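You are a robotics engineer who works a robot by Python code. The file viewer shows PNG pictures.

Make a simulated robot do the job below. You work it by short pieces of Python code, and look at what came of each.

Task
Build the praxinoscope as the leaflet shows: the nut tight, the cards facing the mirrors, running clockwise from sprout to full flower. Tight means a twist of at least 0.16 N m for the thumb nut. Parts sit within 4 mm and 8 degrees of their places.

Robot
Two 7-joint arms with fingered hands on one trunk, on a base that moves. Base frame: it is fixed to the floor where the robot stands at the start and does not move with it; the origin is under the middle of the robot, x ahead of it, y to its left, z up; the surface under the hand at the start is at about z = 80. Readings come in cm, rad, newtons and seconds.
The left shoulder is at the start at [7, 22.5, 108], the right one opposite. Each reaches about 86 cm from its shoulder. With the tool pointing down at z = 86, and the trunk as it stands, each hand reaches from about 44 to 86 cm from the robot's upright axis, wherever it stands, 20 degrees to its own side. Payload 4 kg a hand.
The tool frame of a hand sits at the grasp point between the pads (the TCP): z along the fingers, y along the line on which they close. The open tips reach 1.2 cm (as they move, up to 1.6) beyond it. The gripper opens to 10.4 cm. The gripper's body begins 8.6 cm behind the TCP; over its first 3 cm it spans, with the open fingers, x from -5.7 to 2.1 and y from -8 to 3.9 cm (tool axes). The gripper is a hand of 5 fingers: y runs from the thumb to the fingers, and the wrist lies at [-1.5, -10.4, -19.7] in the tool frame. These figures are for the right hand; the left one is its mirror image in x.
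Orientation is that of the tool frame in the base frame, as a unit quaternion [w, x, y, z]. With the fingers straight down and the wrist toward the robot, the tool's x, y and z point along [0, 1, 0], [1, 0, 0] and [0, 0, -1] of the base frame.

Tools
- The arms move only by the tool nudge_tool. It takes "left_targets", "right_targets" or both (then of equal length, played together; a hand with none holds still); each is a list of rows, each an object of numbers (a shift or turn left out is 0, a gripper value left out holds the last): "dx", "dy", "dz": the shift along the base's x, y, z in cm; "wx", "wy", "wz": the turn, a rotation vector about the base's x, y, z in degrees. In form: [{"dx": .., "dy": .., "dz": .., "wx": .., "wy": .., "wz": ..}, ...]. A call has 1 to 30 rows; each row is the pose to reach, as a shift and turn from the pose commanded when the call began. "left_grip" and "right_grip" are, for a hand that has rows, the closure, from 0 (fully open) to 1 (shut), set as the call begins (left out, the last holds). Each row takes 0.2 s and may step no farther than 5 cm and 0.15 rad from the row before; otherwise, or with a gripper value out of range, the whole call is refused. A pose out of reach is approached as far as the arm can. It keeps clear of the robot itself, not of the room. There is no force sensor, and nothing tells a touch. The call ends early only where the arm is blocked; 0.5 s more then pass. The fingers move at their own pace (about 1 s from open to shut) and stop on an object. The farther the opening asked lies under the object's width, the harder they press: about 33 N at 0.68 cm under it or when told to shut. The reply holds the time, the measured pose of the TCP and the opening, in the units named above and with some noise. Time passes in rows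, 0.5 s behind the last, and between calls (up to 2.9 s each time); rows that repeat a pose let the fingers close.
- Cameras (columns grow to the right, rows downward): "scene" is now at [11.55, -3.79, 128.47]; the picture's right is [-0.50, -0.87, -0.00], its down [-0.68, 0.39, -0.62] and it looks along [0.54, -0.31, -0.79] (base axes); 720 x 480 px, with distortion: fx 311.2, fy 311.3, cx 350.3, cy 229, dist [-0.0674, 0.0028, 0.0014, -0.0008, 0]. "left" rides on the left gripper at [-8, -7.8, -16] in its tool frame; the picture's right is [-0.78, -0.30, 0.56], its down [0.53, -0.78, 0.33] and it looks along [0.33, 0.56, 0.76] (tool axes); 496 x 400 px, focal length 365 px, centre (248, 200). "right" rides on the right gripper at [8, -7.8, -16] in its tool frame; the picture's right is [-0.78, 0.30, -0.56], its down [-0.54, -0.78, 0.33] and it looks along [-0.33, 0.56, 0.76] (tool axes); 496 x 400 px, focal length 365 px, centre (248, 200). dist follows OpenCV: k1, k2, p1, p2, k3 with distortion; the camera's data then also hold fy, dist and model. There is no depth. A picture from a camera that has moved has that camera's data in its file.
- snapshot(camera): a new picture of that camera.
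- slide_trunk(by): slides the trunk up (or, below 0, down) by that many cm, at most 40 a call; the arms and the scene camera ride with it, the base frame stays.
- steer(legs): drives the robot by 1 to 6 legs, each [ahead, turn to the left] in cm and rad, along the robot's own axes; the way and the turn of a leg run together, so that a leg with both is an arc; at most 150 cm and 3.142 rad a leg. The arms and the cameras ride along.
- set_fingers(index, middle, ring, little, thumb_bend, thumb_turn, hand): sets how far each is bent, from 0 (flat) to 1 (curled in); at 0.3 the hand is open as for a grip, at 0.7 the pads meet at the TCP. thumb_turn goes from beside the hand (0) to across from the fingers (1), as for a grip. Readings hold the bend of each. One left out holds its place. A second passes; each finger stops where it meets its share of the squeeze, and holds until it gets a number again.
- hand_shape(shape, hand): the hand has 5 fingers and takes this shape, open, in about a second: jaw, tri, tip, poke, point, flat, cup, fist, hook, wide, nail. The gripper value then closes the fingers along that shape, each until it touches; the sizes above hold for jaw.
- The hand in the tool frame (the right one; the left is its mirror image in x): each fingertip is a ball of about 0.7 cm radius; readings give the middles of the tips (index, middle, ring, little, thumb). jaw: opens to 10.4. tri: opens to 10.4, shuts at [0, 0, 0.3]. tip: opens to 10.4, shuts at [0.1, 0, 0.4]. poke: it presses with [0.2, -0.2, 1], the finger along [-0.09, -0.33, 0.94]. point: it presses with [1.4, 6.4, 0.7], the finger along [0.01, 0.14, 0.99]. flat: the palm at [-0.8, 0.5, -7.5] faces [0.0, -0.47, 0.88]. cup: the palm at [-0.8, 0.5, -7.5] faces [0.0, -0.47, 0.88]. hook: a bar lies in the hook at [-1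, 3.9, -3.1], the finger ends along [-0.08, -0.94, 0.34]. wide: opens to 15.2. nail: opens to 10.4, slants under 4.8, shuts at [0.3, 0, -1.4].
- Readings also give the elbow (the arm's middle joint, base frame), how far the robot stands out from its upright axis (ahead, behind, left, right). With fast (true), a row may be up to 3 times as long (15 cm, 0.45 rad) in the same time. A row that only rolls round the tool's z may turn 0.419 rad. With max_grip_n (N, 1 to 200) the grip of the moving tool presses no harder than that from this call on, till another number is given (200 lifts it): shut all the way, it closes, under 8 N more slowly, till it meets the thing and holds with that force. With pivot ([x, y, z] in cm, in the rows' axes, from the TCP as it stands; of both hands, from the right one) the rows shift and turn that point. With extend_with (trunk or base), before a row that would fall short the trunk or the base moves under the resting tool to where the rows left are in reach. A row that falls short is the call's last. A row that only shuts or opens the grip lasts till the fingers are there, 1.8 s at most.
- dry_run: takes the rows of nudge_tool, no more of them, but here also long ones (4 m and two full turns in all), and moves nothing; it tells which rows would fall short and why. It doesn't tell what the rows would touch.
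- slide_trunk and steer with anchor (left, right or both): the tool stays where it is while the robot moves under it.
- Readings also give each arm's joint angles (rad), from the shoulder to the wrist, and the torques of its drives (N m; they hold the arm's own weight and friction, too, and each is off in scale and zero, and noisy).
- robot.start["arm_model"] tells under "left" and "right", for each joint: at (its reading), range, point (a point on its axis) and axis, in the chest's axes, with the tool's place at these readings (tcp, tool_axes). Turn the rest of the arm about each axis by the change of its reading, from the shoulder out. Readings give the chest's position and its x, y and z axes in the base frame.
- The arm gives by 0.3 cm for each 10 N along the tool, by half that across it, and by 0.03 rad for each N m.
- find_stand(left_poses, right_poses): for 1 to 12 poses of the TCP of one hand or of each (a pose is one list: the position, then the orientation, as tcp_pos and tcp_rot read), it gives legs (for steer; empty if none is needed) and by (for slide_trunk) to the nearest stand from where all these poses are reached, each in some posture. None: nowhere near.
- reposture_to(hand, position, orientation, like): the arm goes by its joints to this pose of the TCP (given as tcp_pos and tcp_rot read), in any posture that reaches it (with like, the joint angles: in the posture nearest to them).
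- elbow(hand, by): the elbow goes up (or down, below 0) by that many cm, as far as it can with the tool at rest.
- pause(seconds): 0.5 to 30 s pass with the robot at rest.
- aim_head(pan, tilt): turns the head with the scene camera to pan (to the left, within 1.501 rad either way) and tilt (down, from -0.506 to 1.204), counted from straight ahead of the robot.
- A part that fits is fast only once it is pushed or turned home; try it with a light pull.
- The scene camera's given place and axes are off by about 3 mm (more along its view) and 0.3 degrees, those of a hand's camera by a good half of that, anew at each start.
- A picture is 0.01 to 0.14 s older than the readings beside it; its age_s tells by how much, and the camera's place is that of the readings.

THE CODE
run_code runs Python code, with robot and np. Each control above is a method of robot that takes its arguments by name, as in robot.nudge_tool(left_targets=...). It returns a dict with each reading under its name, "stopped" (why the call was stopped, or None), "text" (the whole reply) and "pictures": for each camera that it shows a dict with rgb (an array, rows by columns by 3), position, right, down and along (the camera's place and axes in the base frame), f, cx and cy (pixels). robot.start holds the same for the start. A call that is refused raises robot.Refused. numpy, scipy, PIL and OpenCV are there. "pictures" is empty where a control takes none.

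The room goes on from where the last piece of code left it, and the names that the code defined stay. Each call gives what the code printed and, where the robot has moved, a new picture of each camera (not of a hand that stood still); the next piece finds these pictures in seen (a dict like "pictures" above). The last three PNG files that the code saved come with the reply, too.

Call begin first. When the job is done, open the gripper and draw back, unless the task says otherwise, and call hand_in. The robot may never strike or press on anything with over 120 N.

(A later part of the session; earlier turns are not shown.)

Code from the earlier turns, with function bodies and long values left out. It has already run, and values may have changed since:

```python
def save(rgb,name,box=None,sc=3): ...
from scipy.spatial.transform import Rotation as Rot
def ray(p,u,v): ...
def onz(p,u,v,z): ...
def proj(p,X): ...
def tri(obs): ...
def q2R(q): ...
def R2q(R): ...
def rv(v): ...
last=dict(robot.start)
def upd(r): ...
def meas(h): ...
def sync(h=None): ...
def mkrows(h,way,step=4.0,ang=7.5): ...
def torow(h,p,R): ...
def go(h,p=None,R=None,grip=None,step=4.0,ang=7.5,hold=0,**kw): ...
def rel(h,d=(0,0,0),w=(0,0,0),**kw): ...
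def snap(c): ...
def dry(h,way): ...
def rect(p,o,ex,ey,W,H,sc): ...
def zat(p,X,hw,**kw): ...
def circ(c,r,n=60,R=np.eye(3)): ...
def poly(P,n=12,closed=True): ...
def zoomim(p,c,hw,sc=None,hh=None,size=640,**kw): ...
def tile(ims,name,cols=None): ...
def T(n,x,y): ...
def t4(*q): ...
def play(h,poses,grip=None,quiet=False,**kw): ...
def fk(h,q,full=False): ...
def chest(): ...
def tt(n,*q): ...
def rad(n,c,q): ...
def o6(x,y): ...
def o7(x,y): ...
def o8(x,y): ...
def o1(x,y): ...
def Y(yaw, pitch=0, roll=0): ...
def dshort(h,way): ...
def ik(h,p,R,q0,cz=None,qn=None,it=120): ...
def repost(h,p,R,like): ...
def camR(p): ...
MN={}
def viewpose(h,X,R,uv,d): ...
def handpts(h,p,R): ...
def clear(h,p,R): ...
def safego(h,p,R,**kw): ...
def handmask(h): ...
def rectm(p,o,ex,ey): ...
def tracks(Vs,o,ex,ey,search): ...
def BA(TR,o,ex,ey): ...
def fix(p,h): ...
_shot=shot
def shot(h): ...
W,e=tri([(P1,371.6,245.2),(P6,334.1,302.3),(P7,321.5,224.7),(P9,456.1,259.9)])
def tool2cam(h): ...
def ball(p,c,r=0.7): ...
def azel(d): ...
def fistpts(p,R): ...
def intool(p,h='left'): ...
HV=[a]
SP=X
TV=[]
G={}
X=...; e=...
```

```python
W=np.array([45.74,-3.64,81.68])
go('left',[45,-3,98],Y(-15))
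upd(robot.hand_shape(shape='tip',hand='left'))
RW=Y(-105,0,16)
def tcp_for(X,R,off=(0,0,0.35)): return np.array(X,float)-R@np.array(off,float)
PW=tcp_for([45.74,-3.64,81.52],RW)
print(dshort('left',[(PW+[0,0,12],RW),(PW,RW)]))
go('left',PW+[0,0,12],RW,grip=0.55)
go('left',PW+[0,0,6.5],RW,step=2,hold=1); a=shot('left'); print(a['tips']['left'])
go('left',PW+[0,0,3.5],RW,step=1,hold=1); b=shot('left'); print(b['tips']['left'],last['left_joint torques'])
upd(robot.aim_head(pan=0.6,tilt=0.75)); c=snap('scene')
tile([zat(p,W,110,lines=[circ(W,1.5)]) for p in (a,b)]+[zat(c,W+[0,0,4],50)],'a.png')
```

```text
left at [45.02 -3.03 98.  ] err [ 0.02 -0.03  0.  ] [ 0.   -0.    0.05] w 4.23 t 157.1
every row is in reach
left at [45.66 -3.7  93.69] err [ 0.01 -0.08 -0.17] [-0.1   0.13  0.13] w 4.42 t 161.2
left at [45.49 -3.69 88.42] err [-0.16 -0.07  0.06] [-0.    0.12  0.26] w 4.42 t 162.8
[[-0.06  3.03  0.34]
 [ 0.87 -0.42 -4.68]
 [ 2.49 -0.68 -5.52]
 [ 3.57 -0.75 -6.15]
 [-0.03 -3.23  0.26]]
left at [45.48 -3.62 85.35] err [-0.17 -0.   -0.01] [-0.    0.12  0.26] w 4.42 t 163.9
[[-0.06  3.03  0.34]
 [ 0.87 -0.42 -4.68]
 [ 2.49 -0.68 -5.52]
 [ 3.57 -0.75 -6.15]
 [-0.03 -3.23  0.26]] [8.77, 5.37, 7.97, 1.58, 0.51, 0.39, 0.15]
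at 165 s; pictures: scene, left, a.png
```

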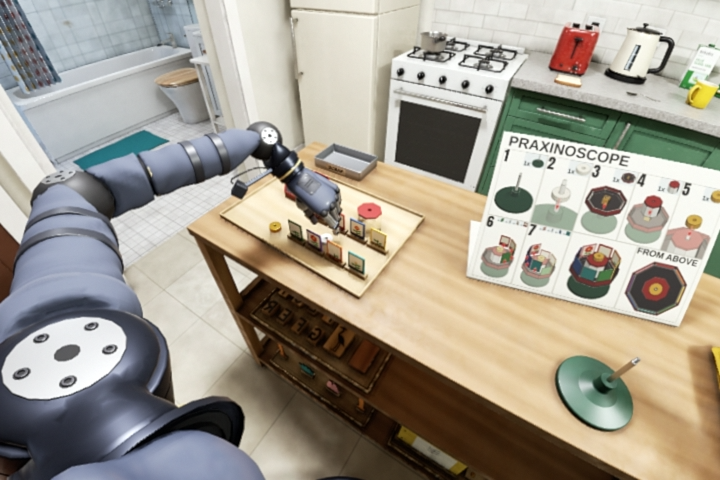

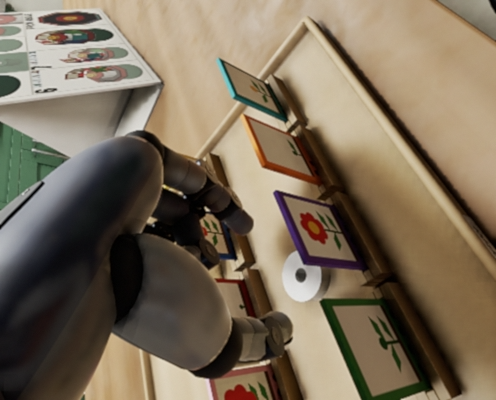

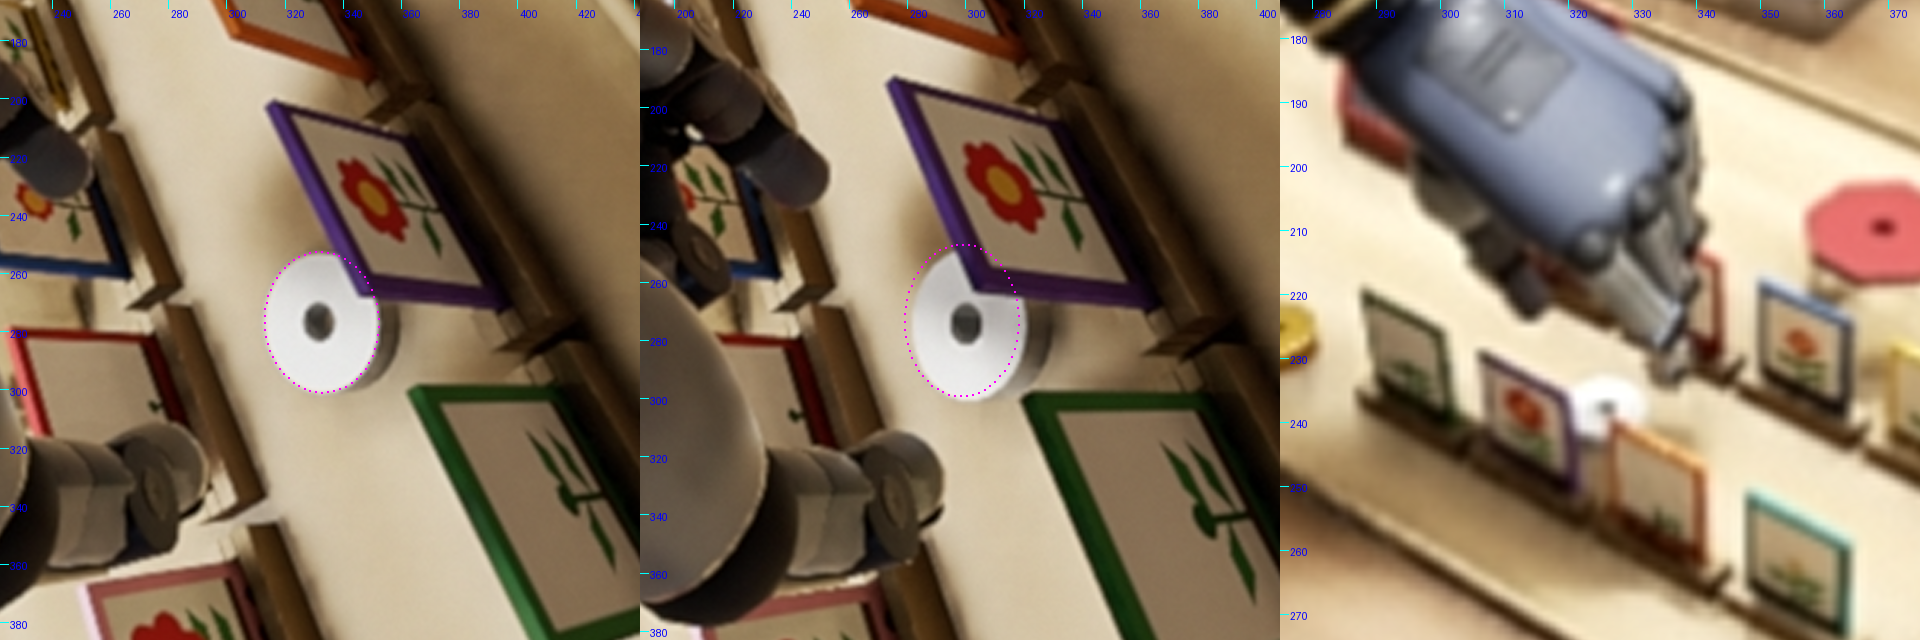

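```python
def shot(h):
    p=fix(_shot(h),h)
    if h!='scene':
        t,R=p['tcp'][h];Rc=Rot.from_matrix([camR(p),R@MN[h][1]]).mean().as_matrix()
        pc=(p['position']+t+R@MN[h][0])/2
        p['position']=pc;p['right'],p['down'],p['along']=Rc.T
        Rt=Rc@MN[h][1].T;p['tcp'][h]=(pc-Rt@MN[h][0],Rt)
    return p
go('left',PW+[0.08,0,1.5],RW,step=1,hold=1); a=shot('left'); b=shot('right'); print(last['left_joint torques'])
def tipsw(p,h='left'): t,R=p['tcp'][h]; return t+p['tips'][h]@R.T
print(tipsw(a))
tile([zat(a,W,70,lines=[circ(W,1.5)],gain=.7),zat(b,W+[0,0,3],40,gain=1.2)],'a.png')
```

```text
left at [45.57 -3.56 83.46] err [-0.16  0.06  0.1 ] [0.01 0.23 0.26] w 4.42 t 166.3
[9.25, 7.17, 7.92, 1.82, 0.5, 0.32, 0.13]
[[44.83 -6.47 83.12]
 [45.26 -3.   88.2 ]
 [46.61 -3.09 89.45]
 [47.47 -3.24 90.35]
 [46.43 -0.42 83.2 ]]
at 166 s; pictures: scene, left, a.png
```

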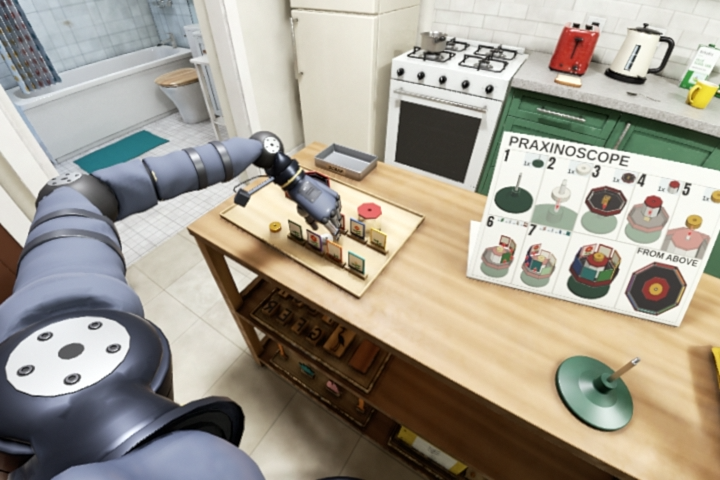

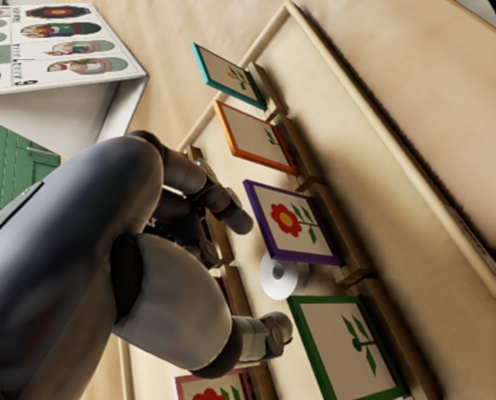

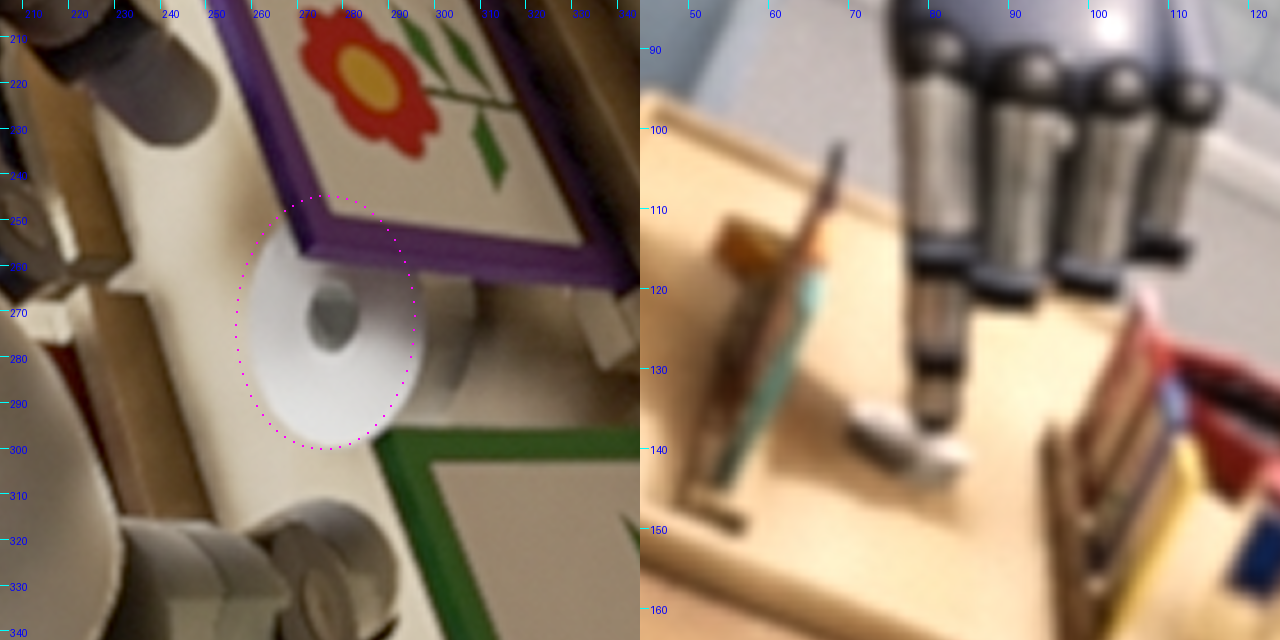

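```python
rel('left',(0,-0.15,-1.58),step=0.6,hold=1); a=shot('left'); b=shot('right'); print(last['left_joint torques']);print(tipsw(a))
rel('left',grip=1.0,max_grip_n=6,hold=4); c=shot('left'); d=shot('right'); print(last['left_joint torques']);print(tipsw(c),c['tips']['left'])
tile([zat(a,W,70,lines=[circ(W,1.5)],gain=.7),zat(b,W+[0,0,3],40,gain=1.2),zat(c,W,70,lines=[circ(W,1.5)],gain=.7),zat(d,W+[0,0,3],40,gain=1.2)],'a.png',cols=2)
```

```text
left at [45.63 -3.8  81.69] err [-0.1  -0.03 -0.09] [0.01 0.23 0.26] w 4.42 t 167.3
[9.45, 6.75, 7.59, 1.65, 0.46, 0.23, 0.13]
[[44.91 -6.72 81.4 ]
 [45.33 -3.25 86.48]
 [46.68 -3.34 87.73]
 [47.54 -3.49 88.63]
 [46.51 -0.66 81.47]]
left at [45.66 -3.78 81.69] err [-0.07 -0.01 -0.09] [0.01 0.23 0.26] w 2.58 t 169.0
[9.4, 6.64, 7.81, 1.45, 0.52, 0.23, 0.12]
[[45.25 -5.64 81.37]
 [45.15 -3.37 87.06]
 [46.63 -3.21 88.27]
 [47.49 -3.45 89.16]
 [46.25 -1.81 81.44]] [[-0.03  1.93  0.37]
 [ 0.87 -0.24 -5.29]
 [ 2.54 -0.77 -6.07]
 [ 3.64 -0.75 -6.68]
 [-0.02 -2.03  0.3 ]]
at 169 s; pictures: scene, left, a.png
```

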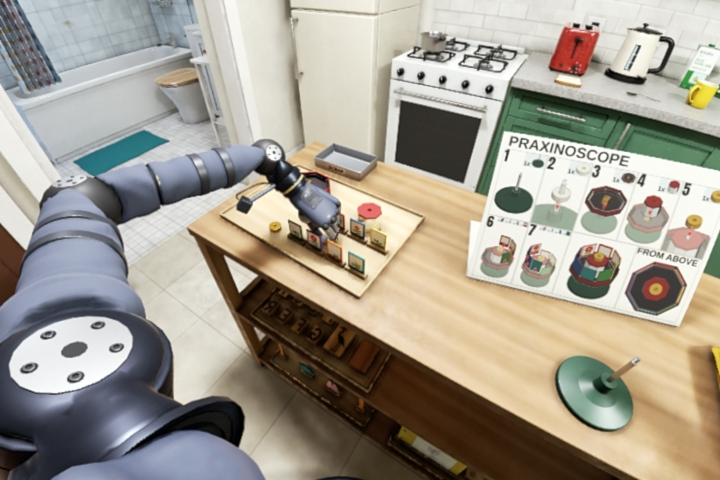

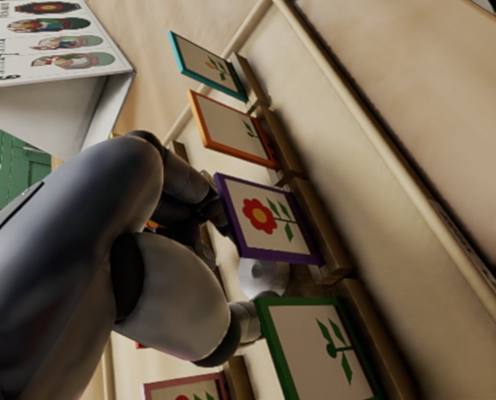

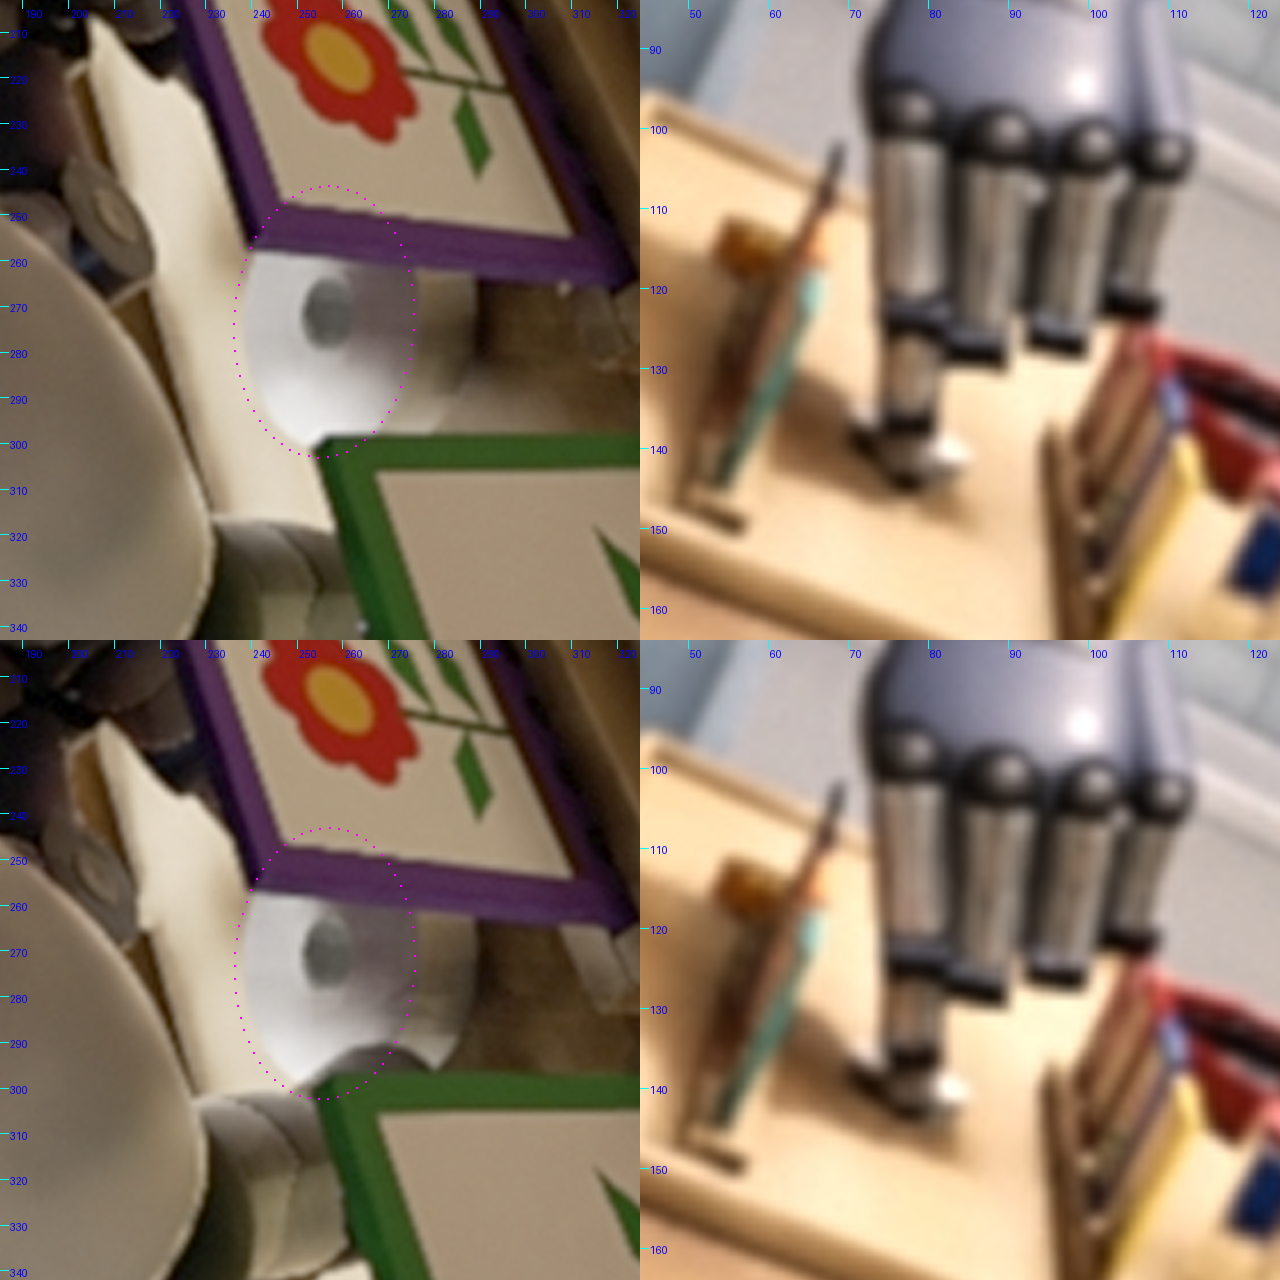

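```python
rel('left',(0,0,2.4),step=0.8); a=shot('left'); b=shot('right')
rel('left',(0,0,6),step=1.5,hold=1); c=shot('left'); d=shot('right'); print(c['tips']['left'])
tile([zoomim(a,(255,270),60,gain=.7),zat(b,W+[0,0,3],40,gain=1.2),zoomim(c,(255,270),60,gain=.7),zat(d,W+[0,0,6],40,gain=1.2)],'a.png',cols=2)
```

```text
left at [45.75 -3.82 84.29] err [ 0.02 -0.05  0.11] [0.11 0.1  0.27] w 2.58 t 170.0
left at [45.73 -3.86 90.14] err [ 0.   -0.09 -0.04] [0.13 0.21 0.27] w 2.58 t 171.2
[[-0.03  1.93  0.37]
 [ 0.74 -0.22 -5.86]
 [ 2.52 -0.45 -6.61]
 [ 3.67 -0.61 -6.94]
 [-0.02 -2.03  0.3 ]]
at 171 s; pictures: scene, left, a.png
```

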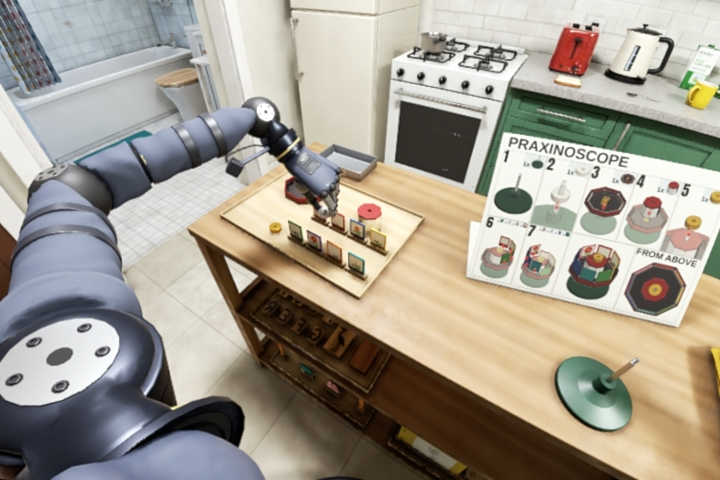

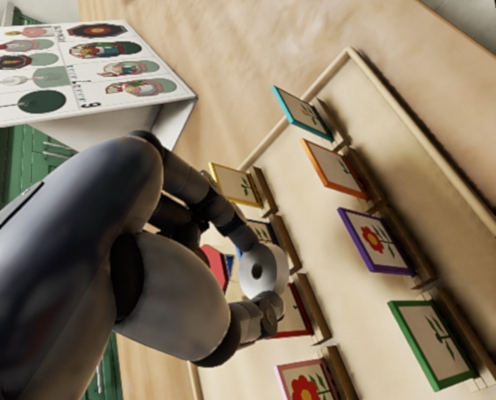

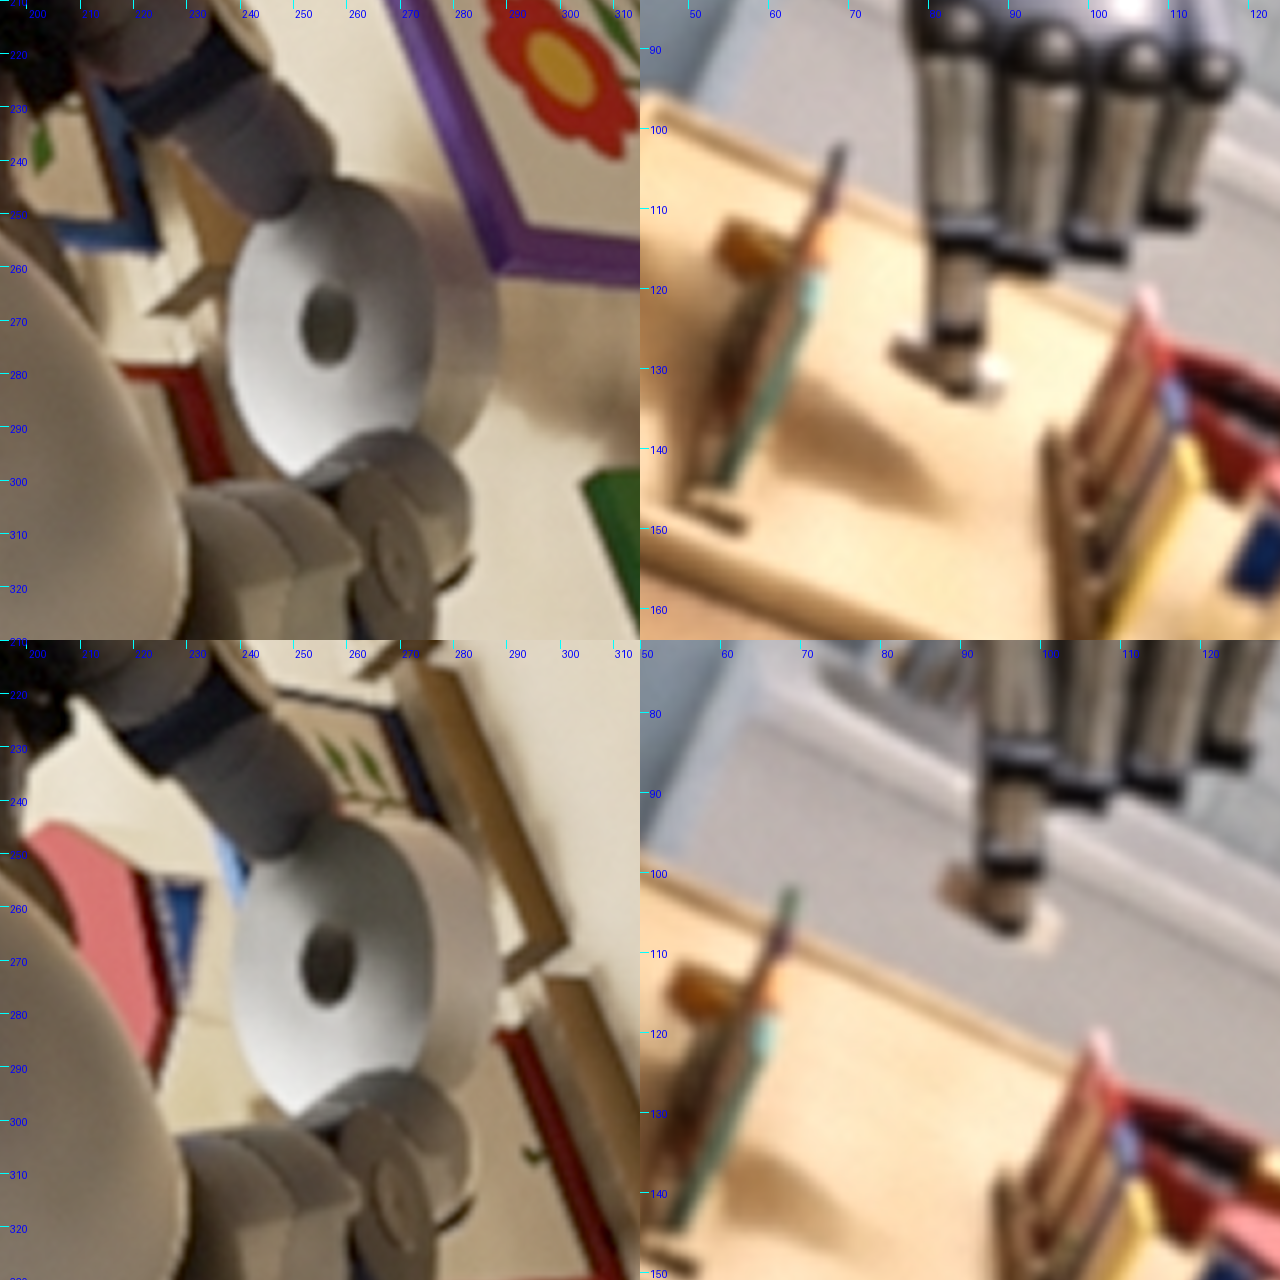

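```python
rel('left',(0,0,3))
RW2=Y(-45,0,16)
print(dshort('left',[([34,-30,93],RW2),([33,-40,82],RW2)]))
go('left',[34,-30,93],RW2,step=3,ang=5)
go('left',[33,-40,83],RW2,step=2,hold=1); a=shot('left'); b=shot('right')
Bc=np.r_[SP[:2],80.2]
tile([zoomim(a,(255,270),60,gain=.7),zat(b,[33,-40,82],50),zat(b,Bc,90,lines=[circ(Bc,6,120)])],'a.png')
```

```text
left at [45.65 -3.82 93.12] err [-0.08 -0.05 -0.06] [0.01 0.23 0.26] w 2.58 t 172.0
every row is in reach
left at [ 34.   -30.04  93.04] err [ 0.   -0.04  0.04] [-0.01 -0.05 -0.01] w 2.57 t 175.5
left at [ 32.98 -40.11  82.94] err [-0.02 -0.11 -0.06] [ 0.09 -0.01  0.01] w 2.61 t 177.6
at 178 s; pictures: scene, left, a.png
```

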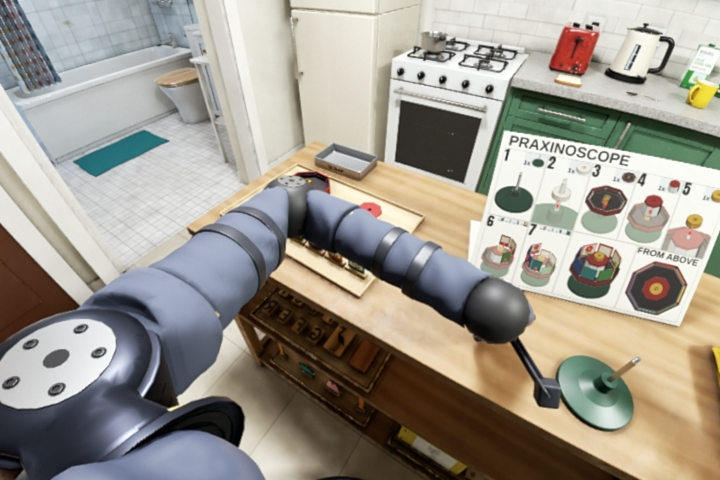

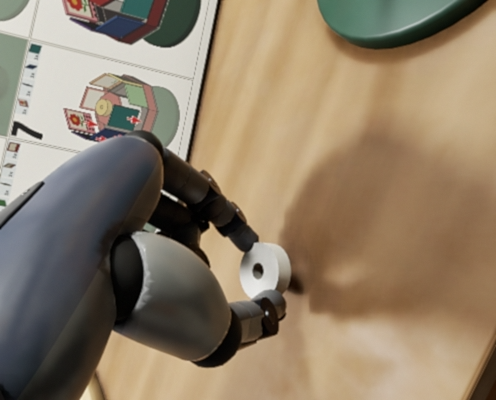

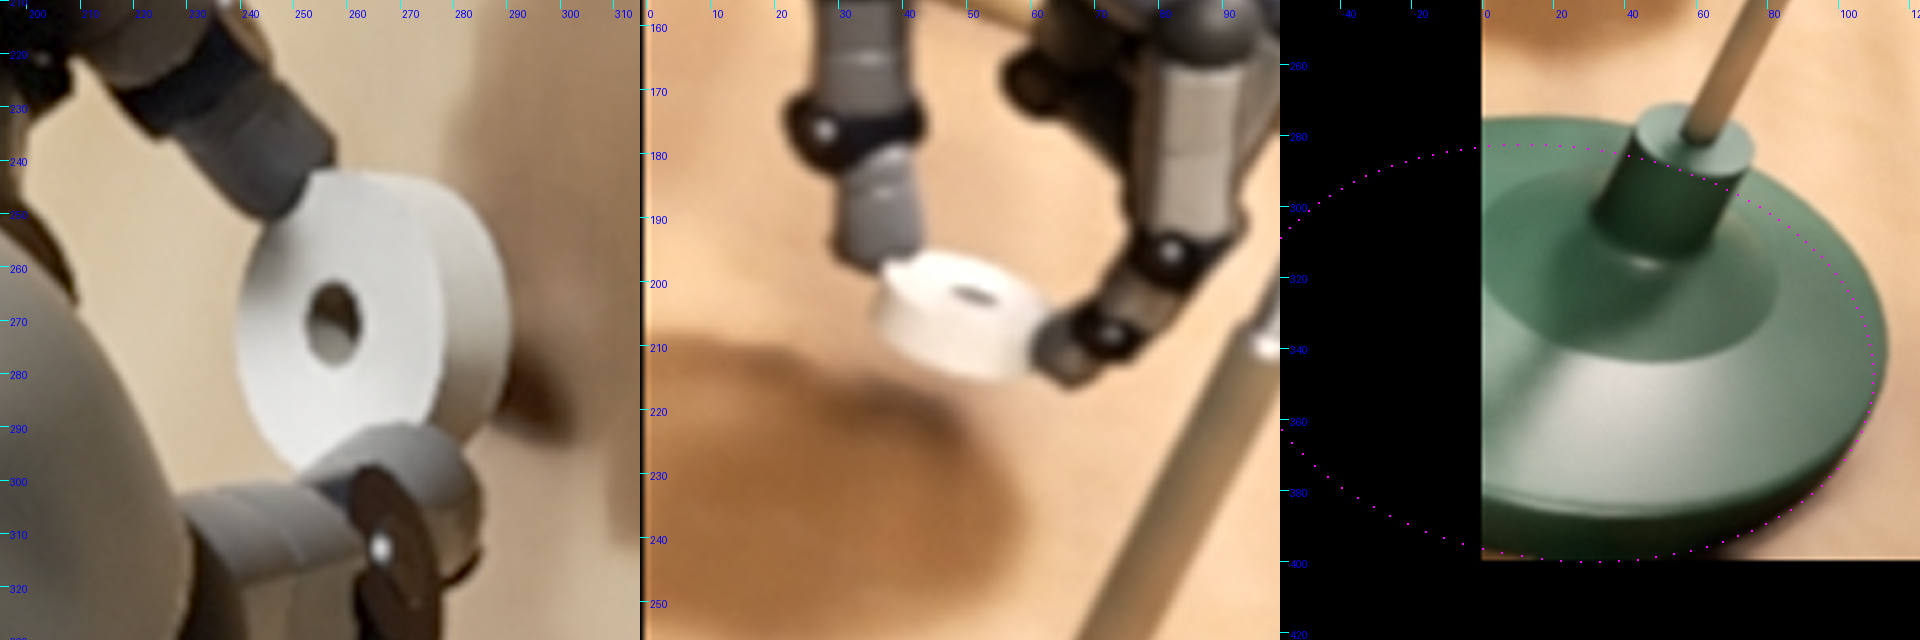

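```python
go('left',[33,-40,81.22],RW2,step=0.5,hold=1); a=shot('right')
rel('left',grip=0.55,hold=2); 
rel('left',(0,0,5),step=1.5); b=shot('right')
go('left',[33,-40,88],Y(-45))
upd(robot.hand_shape(shape='tri',hand='left'))
rel('left',grip=0.57,hold=1); c=shot('left'); print(c['tips']['left'])
tile([zat(a,[33,-40,81],30),zat(b,[33,-40,81],30),zat(c,[33,-40,81],40)],'a.png')
```

```text
left at [ 33.03 -40.14  81.39] err [ 0.03 -0.14  0.17] [-0.01 -0.05 -0.01] w 2.44 t 178.7
left at [ 33.04 -40.13  81.39] err [ 0.04 -0.13  0.17] [-0.01 -0.05 -0.01] w 4.26 t 180.6
left at [ 33.   -40.15  86.04] err [ 0.   -0.15 -0.18] [-0.01 -0.05 -0.01] w 4.68 t 181.9
left at [ 32.97 -40.02  87.86] err [-0.03 -0.02 -0.14] [-0.15  0.06  0.03] w 4.68 t 182.9
left at [ 32.97 -40.04  87.84] err [-0.03 -0.04 -0.16] [-0.    0.    0.03] w 4.46 t 185.7
[[-0.95  2.9   0.44]
 [ 0.94  2.95  0.39]
 [ 2.47 -0.7  -5.52]
 [ 3.7  -0.82 -6.19]
 [ 0.   -2.95  0.27]]
at 186 s; pictures: scene, left, a.png
```

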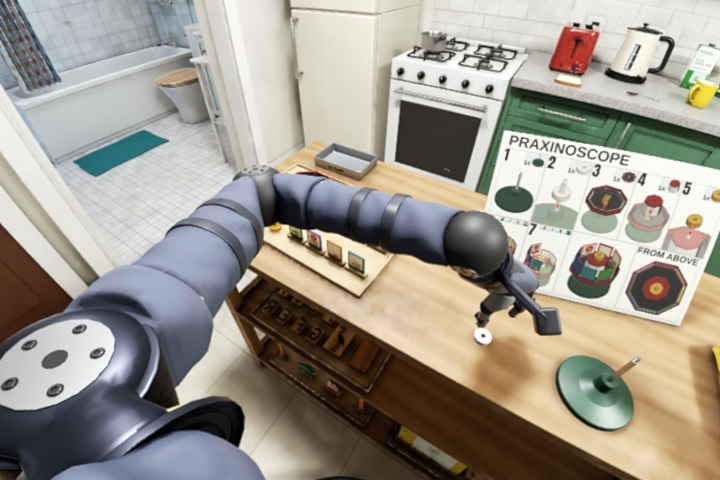

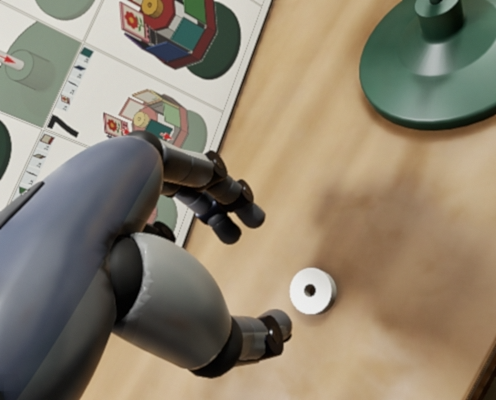

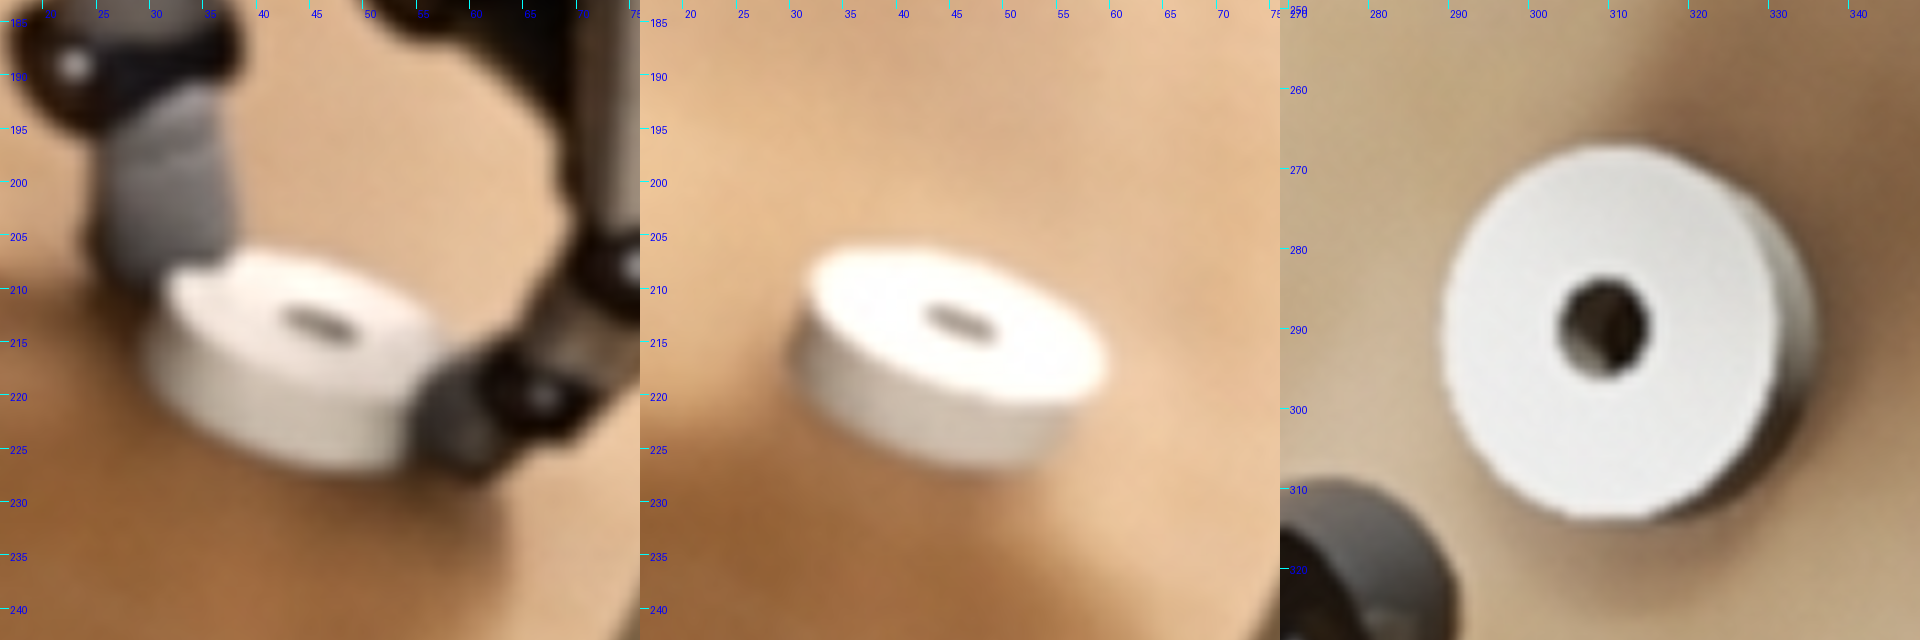

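```python
W2,e=tt('a',(961,324),(1604,327));print(W2,e)
TQ=lambda h='left':np.array(last[h+'_joint torques'])
go('left',[W2[0],W2[1],82.5],Y(-45),step=1.5,hold=1);print(TQ())
for z in(81.6,81.3,81.15):
    go('left',[W2[0],W2[1],z],Y(-45),step=0.5,hold=1);print(TQ(),last['left_fingertips'])
a=shot('left');b=shot('right')
tile([zat(a,W2,60,lines=[circ(W2,1.5),circ(W2-[0,0,.8],1.5)],gain=.7),zat(b,W2,40,lines=[circ(W2,1.5),circ(W2-[0,0,.8],1.5)])],'a.png')
```

```text
[ 33.02 -39.95  80.94] [0.03, 0.03]
left at [ 32.92 -40.04  82.58] err [-0.1  -0.09  0.08] [-0.04  0.11  0.03] w 4.47 t 187.3
[13.42  1.94  7.31  2.52 -0.65  0.43  0.12]
left at [ 32.97 -39.97  81.59] err [-0.05 -0.02 -0.01] [ 0.   -0.    0.03] w 4.47 t 188.0
[12.69  0.54  7.48  3.1  -0.73  0.37  0.16] [[-0.95, 2.9, 0.44], [0.94, 2.95, 0.39], [2.47, -0.7, -5.52], [3.7, -0.82, -6.19], [-0.04, -3.15, 0.28]]
left at [ 33.03 -39.97  81.43] err [ 0.01 -0.02  0.13] [-0.04  0.11  0.03] w 4.47 t 188.5
[12.69  1.17  7.61  3.13 -0.75  0.49  0.11] [[-0.95, 2.9, 0.44], [0.94, 2.95, 0.39], [2.47, -0.7, -5.52], [3.7, -0.82, -6.19], [-0.04, -3.15, 0.28]]
left at [ 32.93 -40.02  81.22] err [-0.09 -0.07  0.07] [ 0.   -0.    0.03] w 4.47 t 189.1
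[12.68  0.81  7.43  2.47 -0.81  0.51  0.17] [[-0.95, 2.9, 0.44], [0.94, 2.95, 0.39], [2.47, -0.7, -5.52], [3.7, -0.82, -6.19], [-0.04, -3.15, 0.28]]
at 189 s; pictures: scene, left, a.png
```

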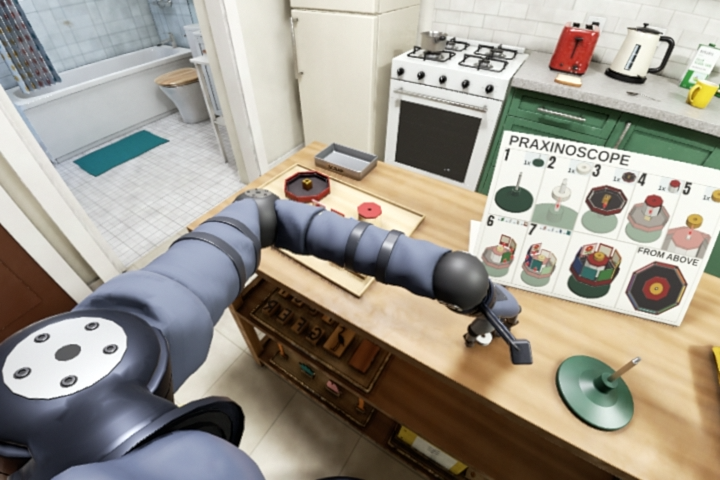

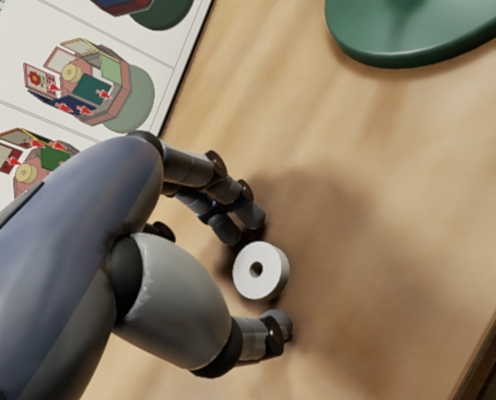

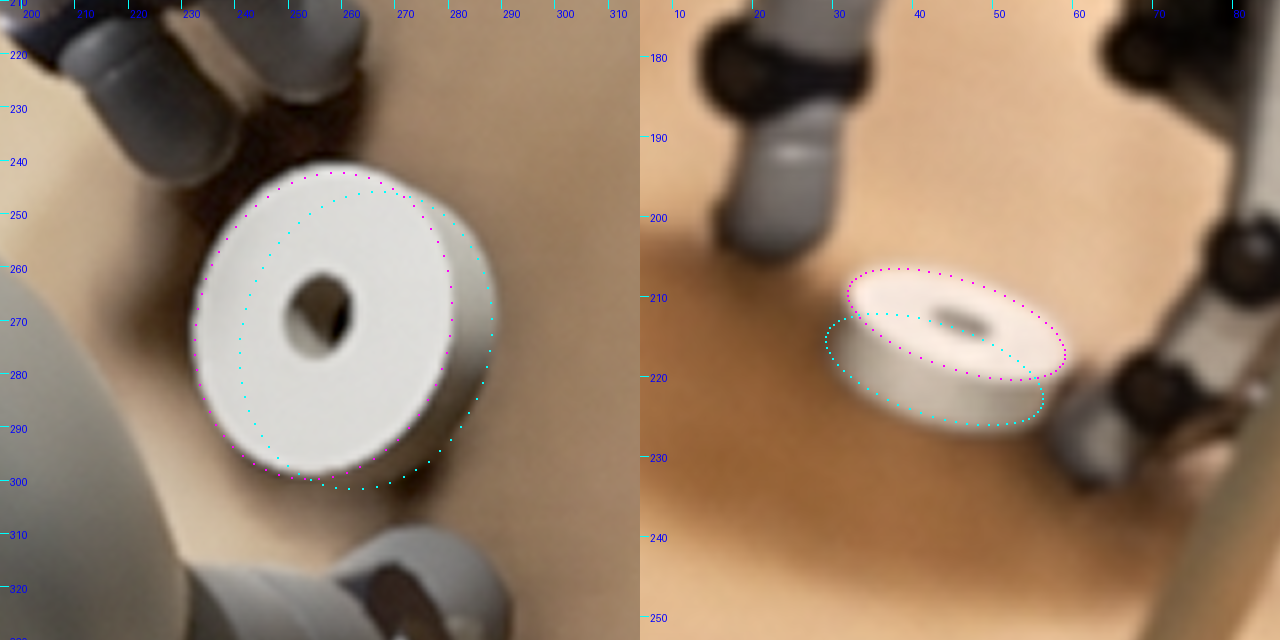

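```python
rel('left',(0.05,0.03,-0.1),hold=1);print(TQ())
rel('left',grip=1.0,max_grip_n=6,hold=4);print(TQ(),last['left_fingertips'])
a=shot('left');b=shot('right')
rel('left',(0,0,3),step=0.8,hold=1);print(last['left_fingertips'])
c=shot('left');d=shot('right')
tile([zoomim(a,(255,270),60,gain=.7),zat(b,W2,40),zoomim(c,(255,270),60,gain=.7),zat(d,W2+[0,0,3],40)],'a.png',cols=2)
```

```text
left at [ 32.94 -39.93  81.19] err [-0.13 -0.01  0.14] [ 0.   -0.    0.03] w 4.47 t 189.8
[12.64  1.01  6.46  3.04 -0.44  0.27  0.1 ]
left at [ 32.91 -39.92  81.23] err [-0.16  0.    0.18] [-0.04  0.11  0.03] w 1.91 t 191.3
[11.53  2.32  6.6   2.55 -0.71  0.44  0.13] [[-0.86, 1.54, 0.35], [0.89, 1.53, 0.35], [2.56, -0.7, -5.65], [3.6, -0.85, -6.42], [0.04, -2.1, 0.26]]
left at [ 33.05 -40.05  84.04] err [-0.02 -0.13 -0.01] [ 0.   -0.    0.03] w 1.8 t 192.5
[[-0.8, 1.57, 0.44], [0.89, 1.53, 0.35], [2.55, -0.63, -6.39], [3.6, -0.75, -7.02], [0.09, -2.12, 0.44]]
at 193 s; pictures: scene, left, a.png
```

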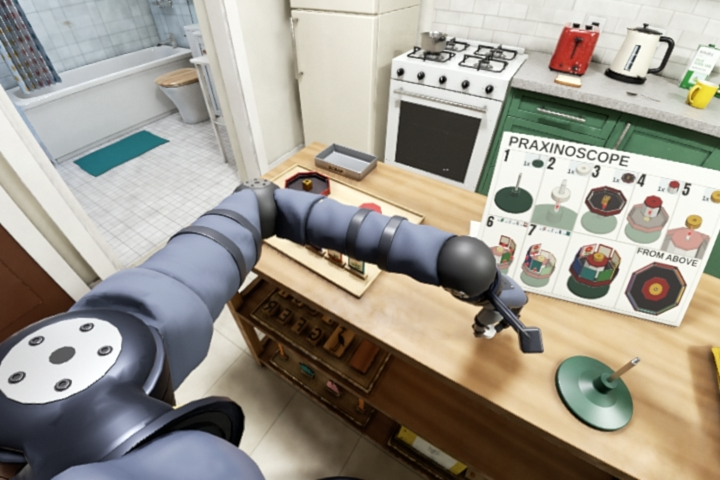

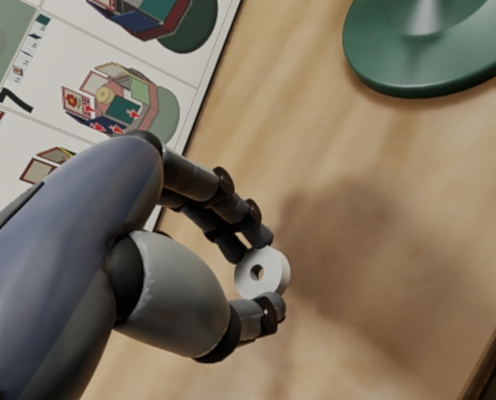

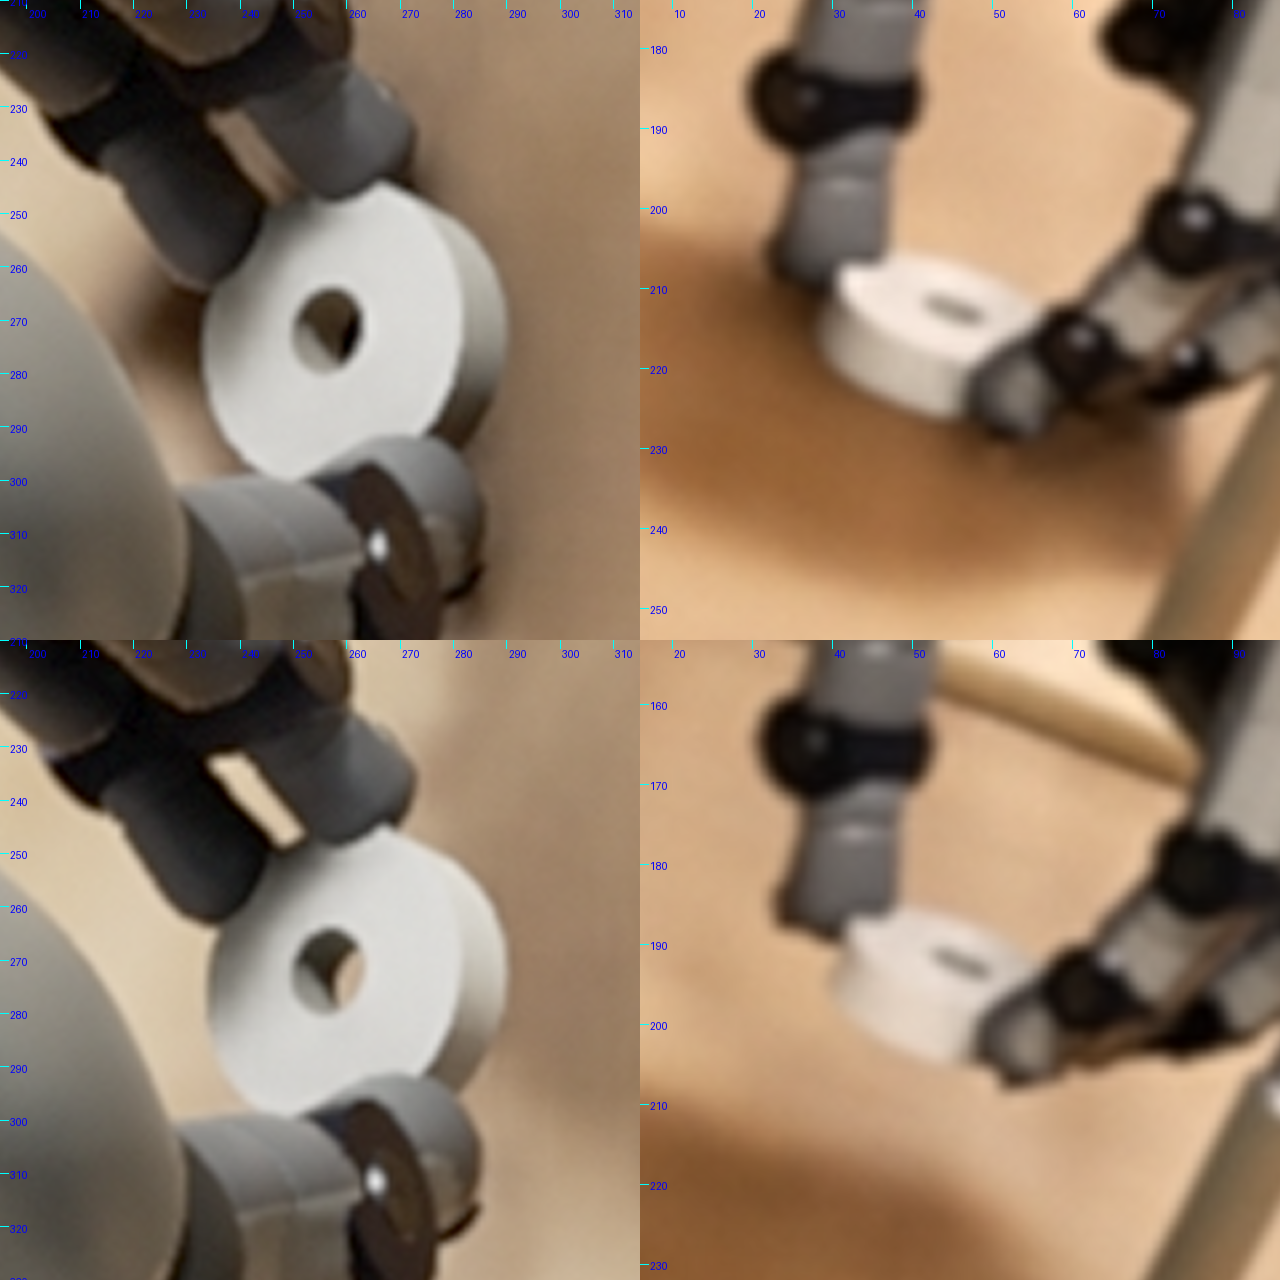

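```python
go('left',[32,-44,97],Y(-35),step=2.5,ang=5)
go('left',[SP[0],SP[1],96.5],Y(-30),step=2.5,hold=2);a=shot('left');b=shot('right')
go('left',[SP[0],SP[1],94.2],Y(-30),step=1,hold=2);c=shot('left');d=shot('right')
upd(robot.aim_head(pan=-0.3,tilt=0.75))
tile([zoomim(a,(285,280),60,gain=.7,pts=[SP]),zat(b,SP+[0,0,1.5],40,pts=[SP]),zoomim(c,(285,280),60,gain=.7,pts=[SP]),zat(d,SP+[0,0,1],40,pts=[SP])],'a.png',cols=2)
```

```text
left at [ 32.16 -43.9   97.16] err [0.16 0.1  0.16] [0.1  0.31 0.13] w 1.84 t 194.2
left at [ 28.91 -58.4   96.47] err [-0.13  0.12 -0.03] [0.2  0.11 0.1 ] w 2.0 t 196.0
left at [ 29.03 -58.5   94.23] err [-0.01  0.02  0.03] [0.2  0.11 0.1 ] w 1.88 t 197.0
at 199 s; pictures: scene, left, a.png
```

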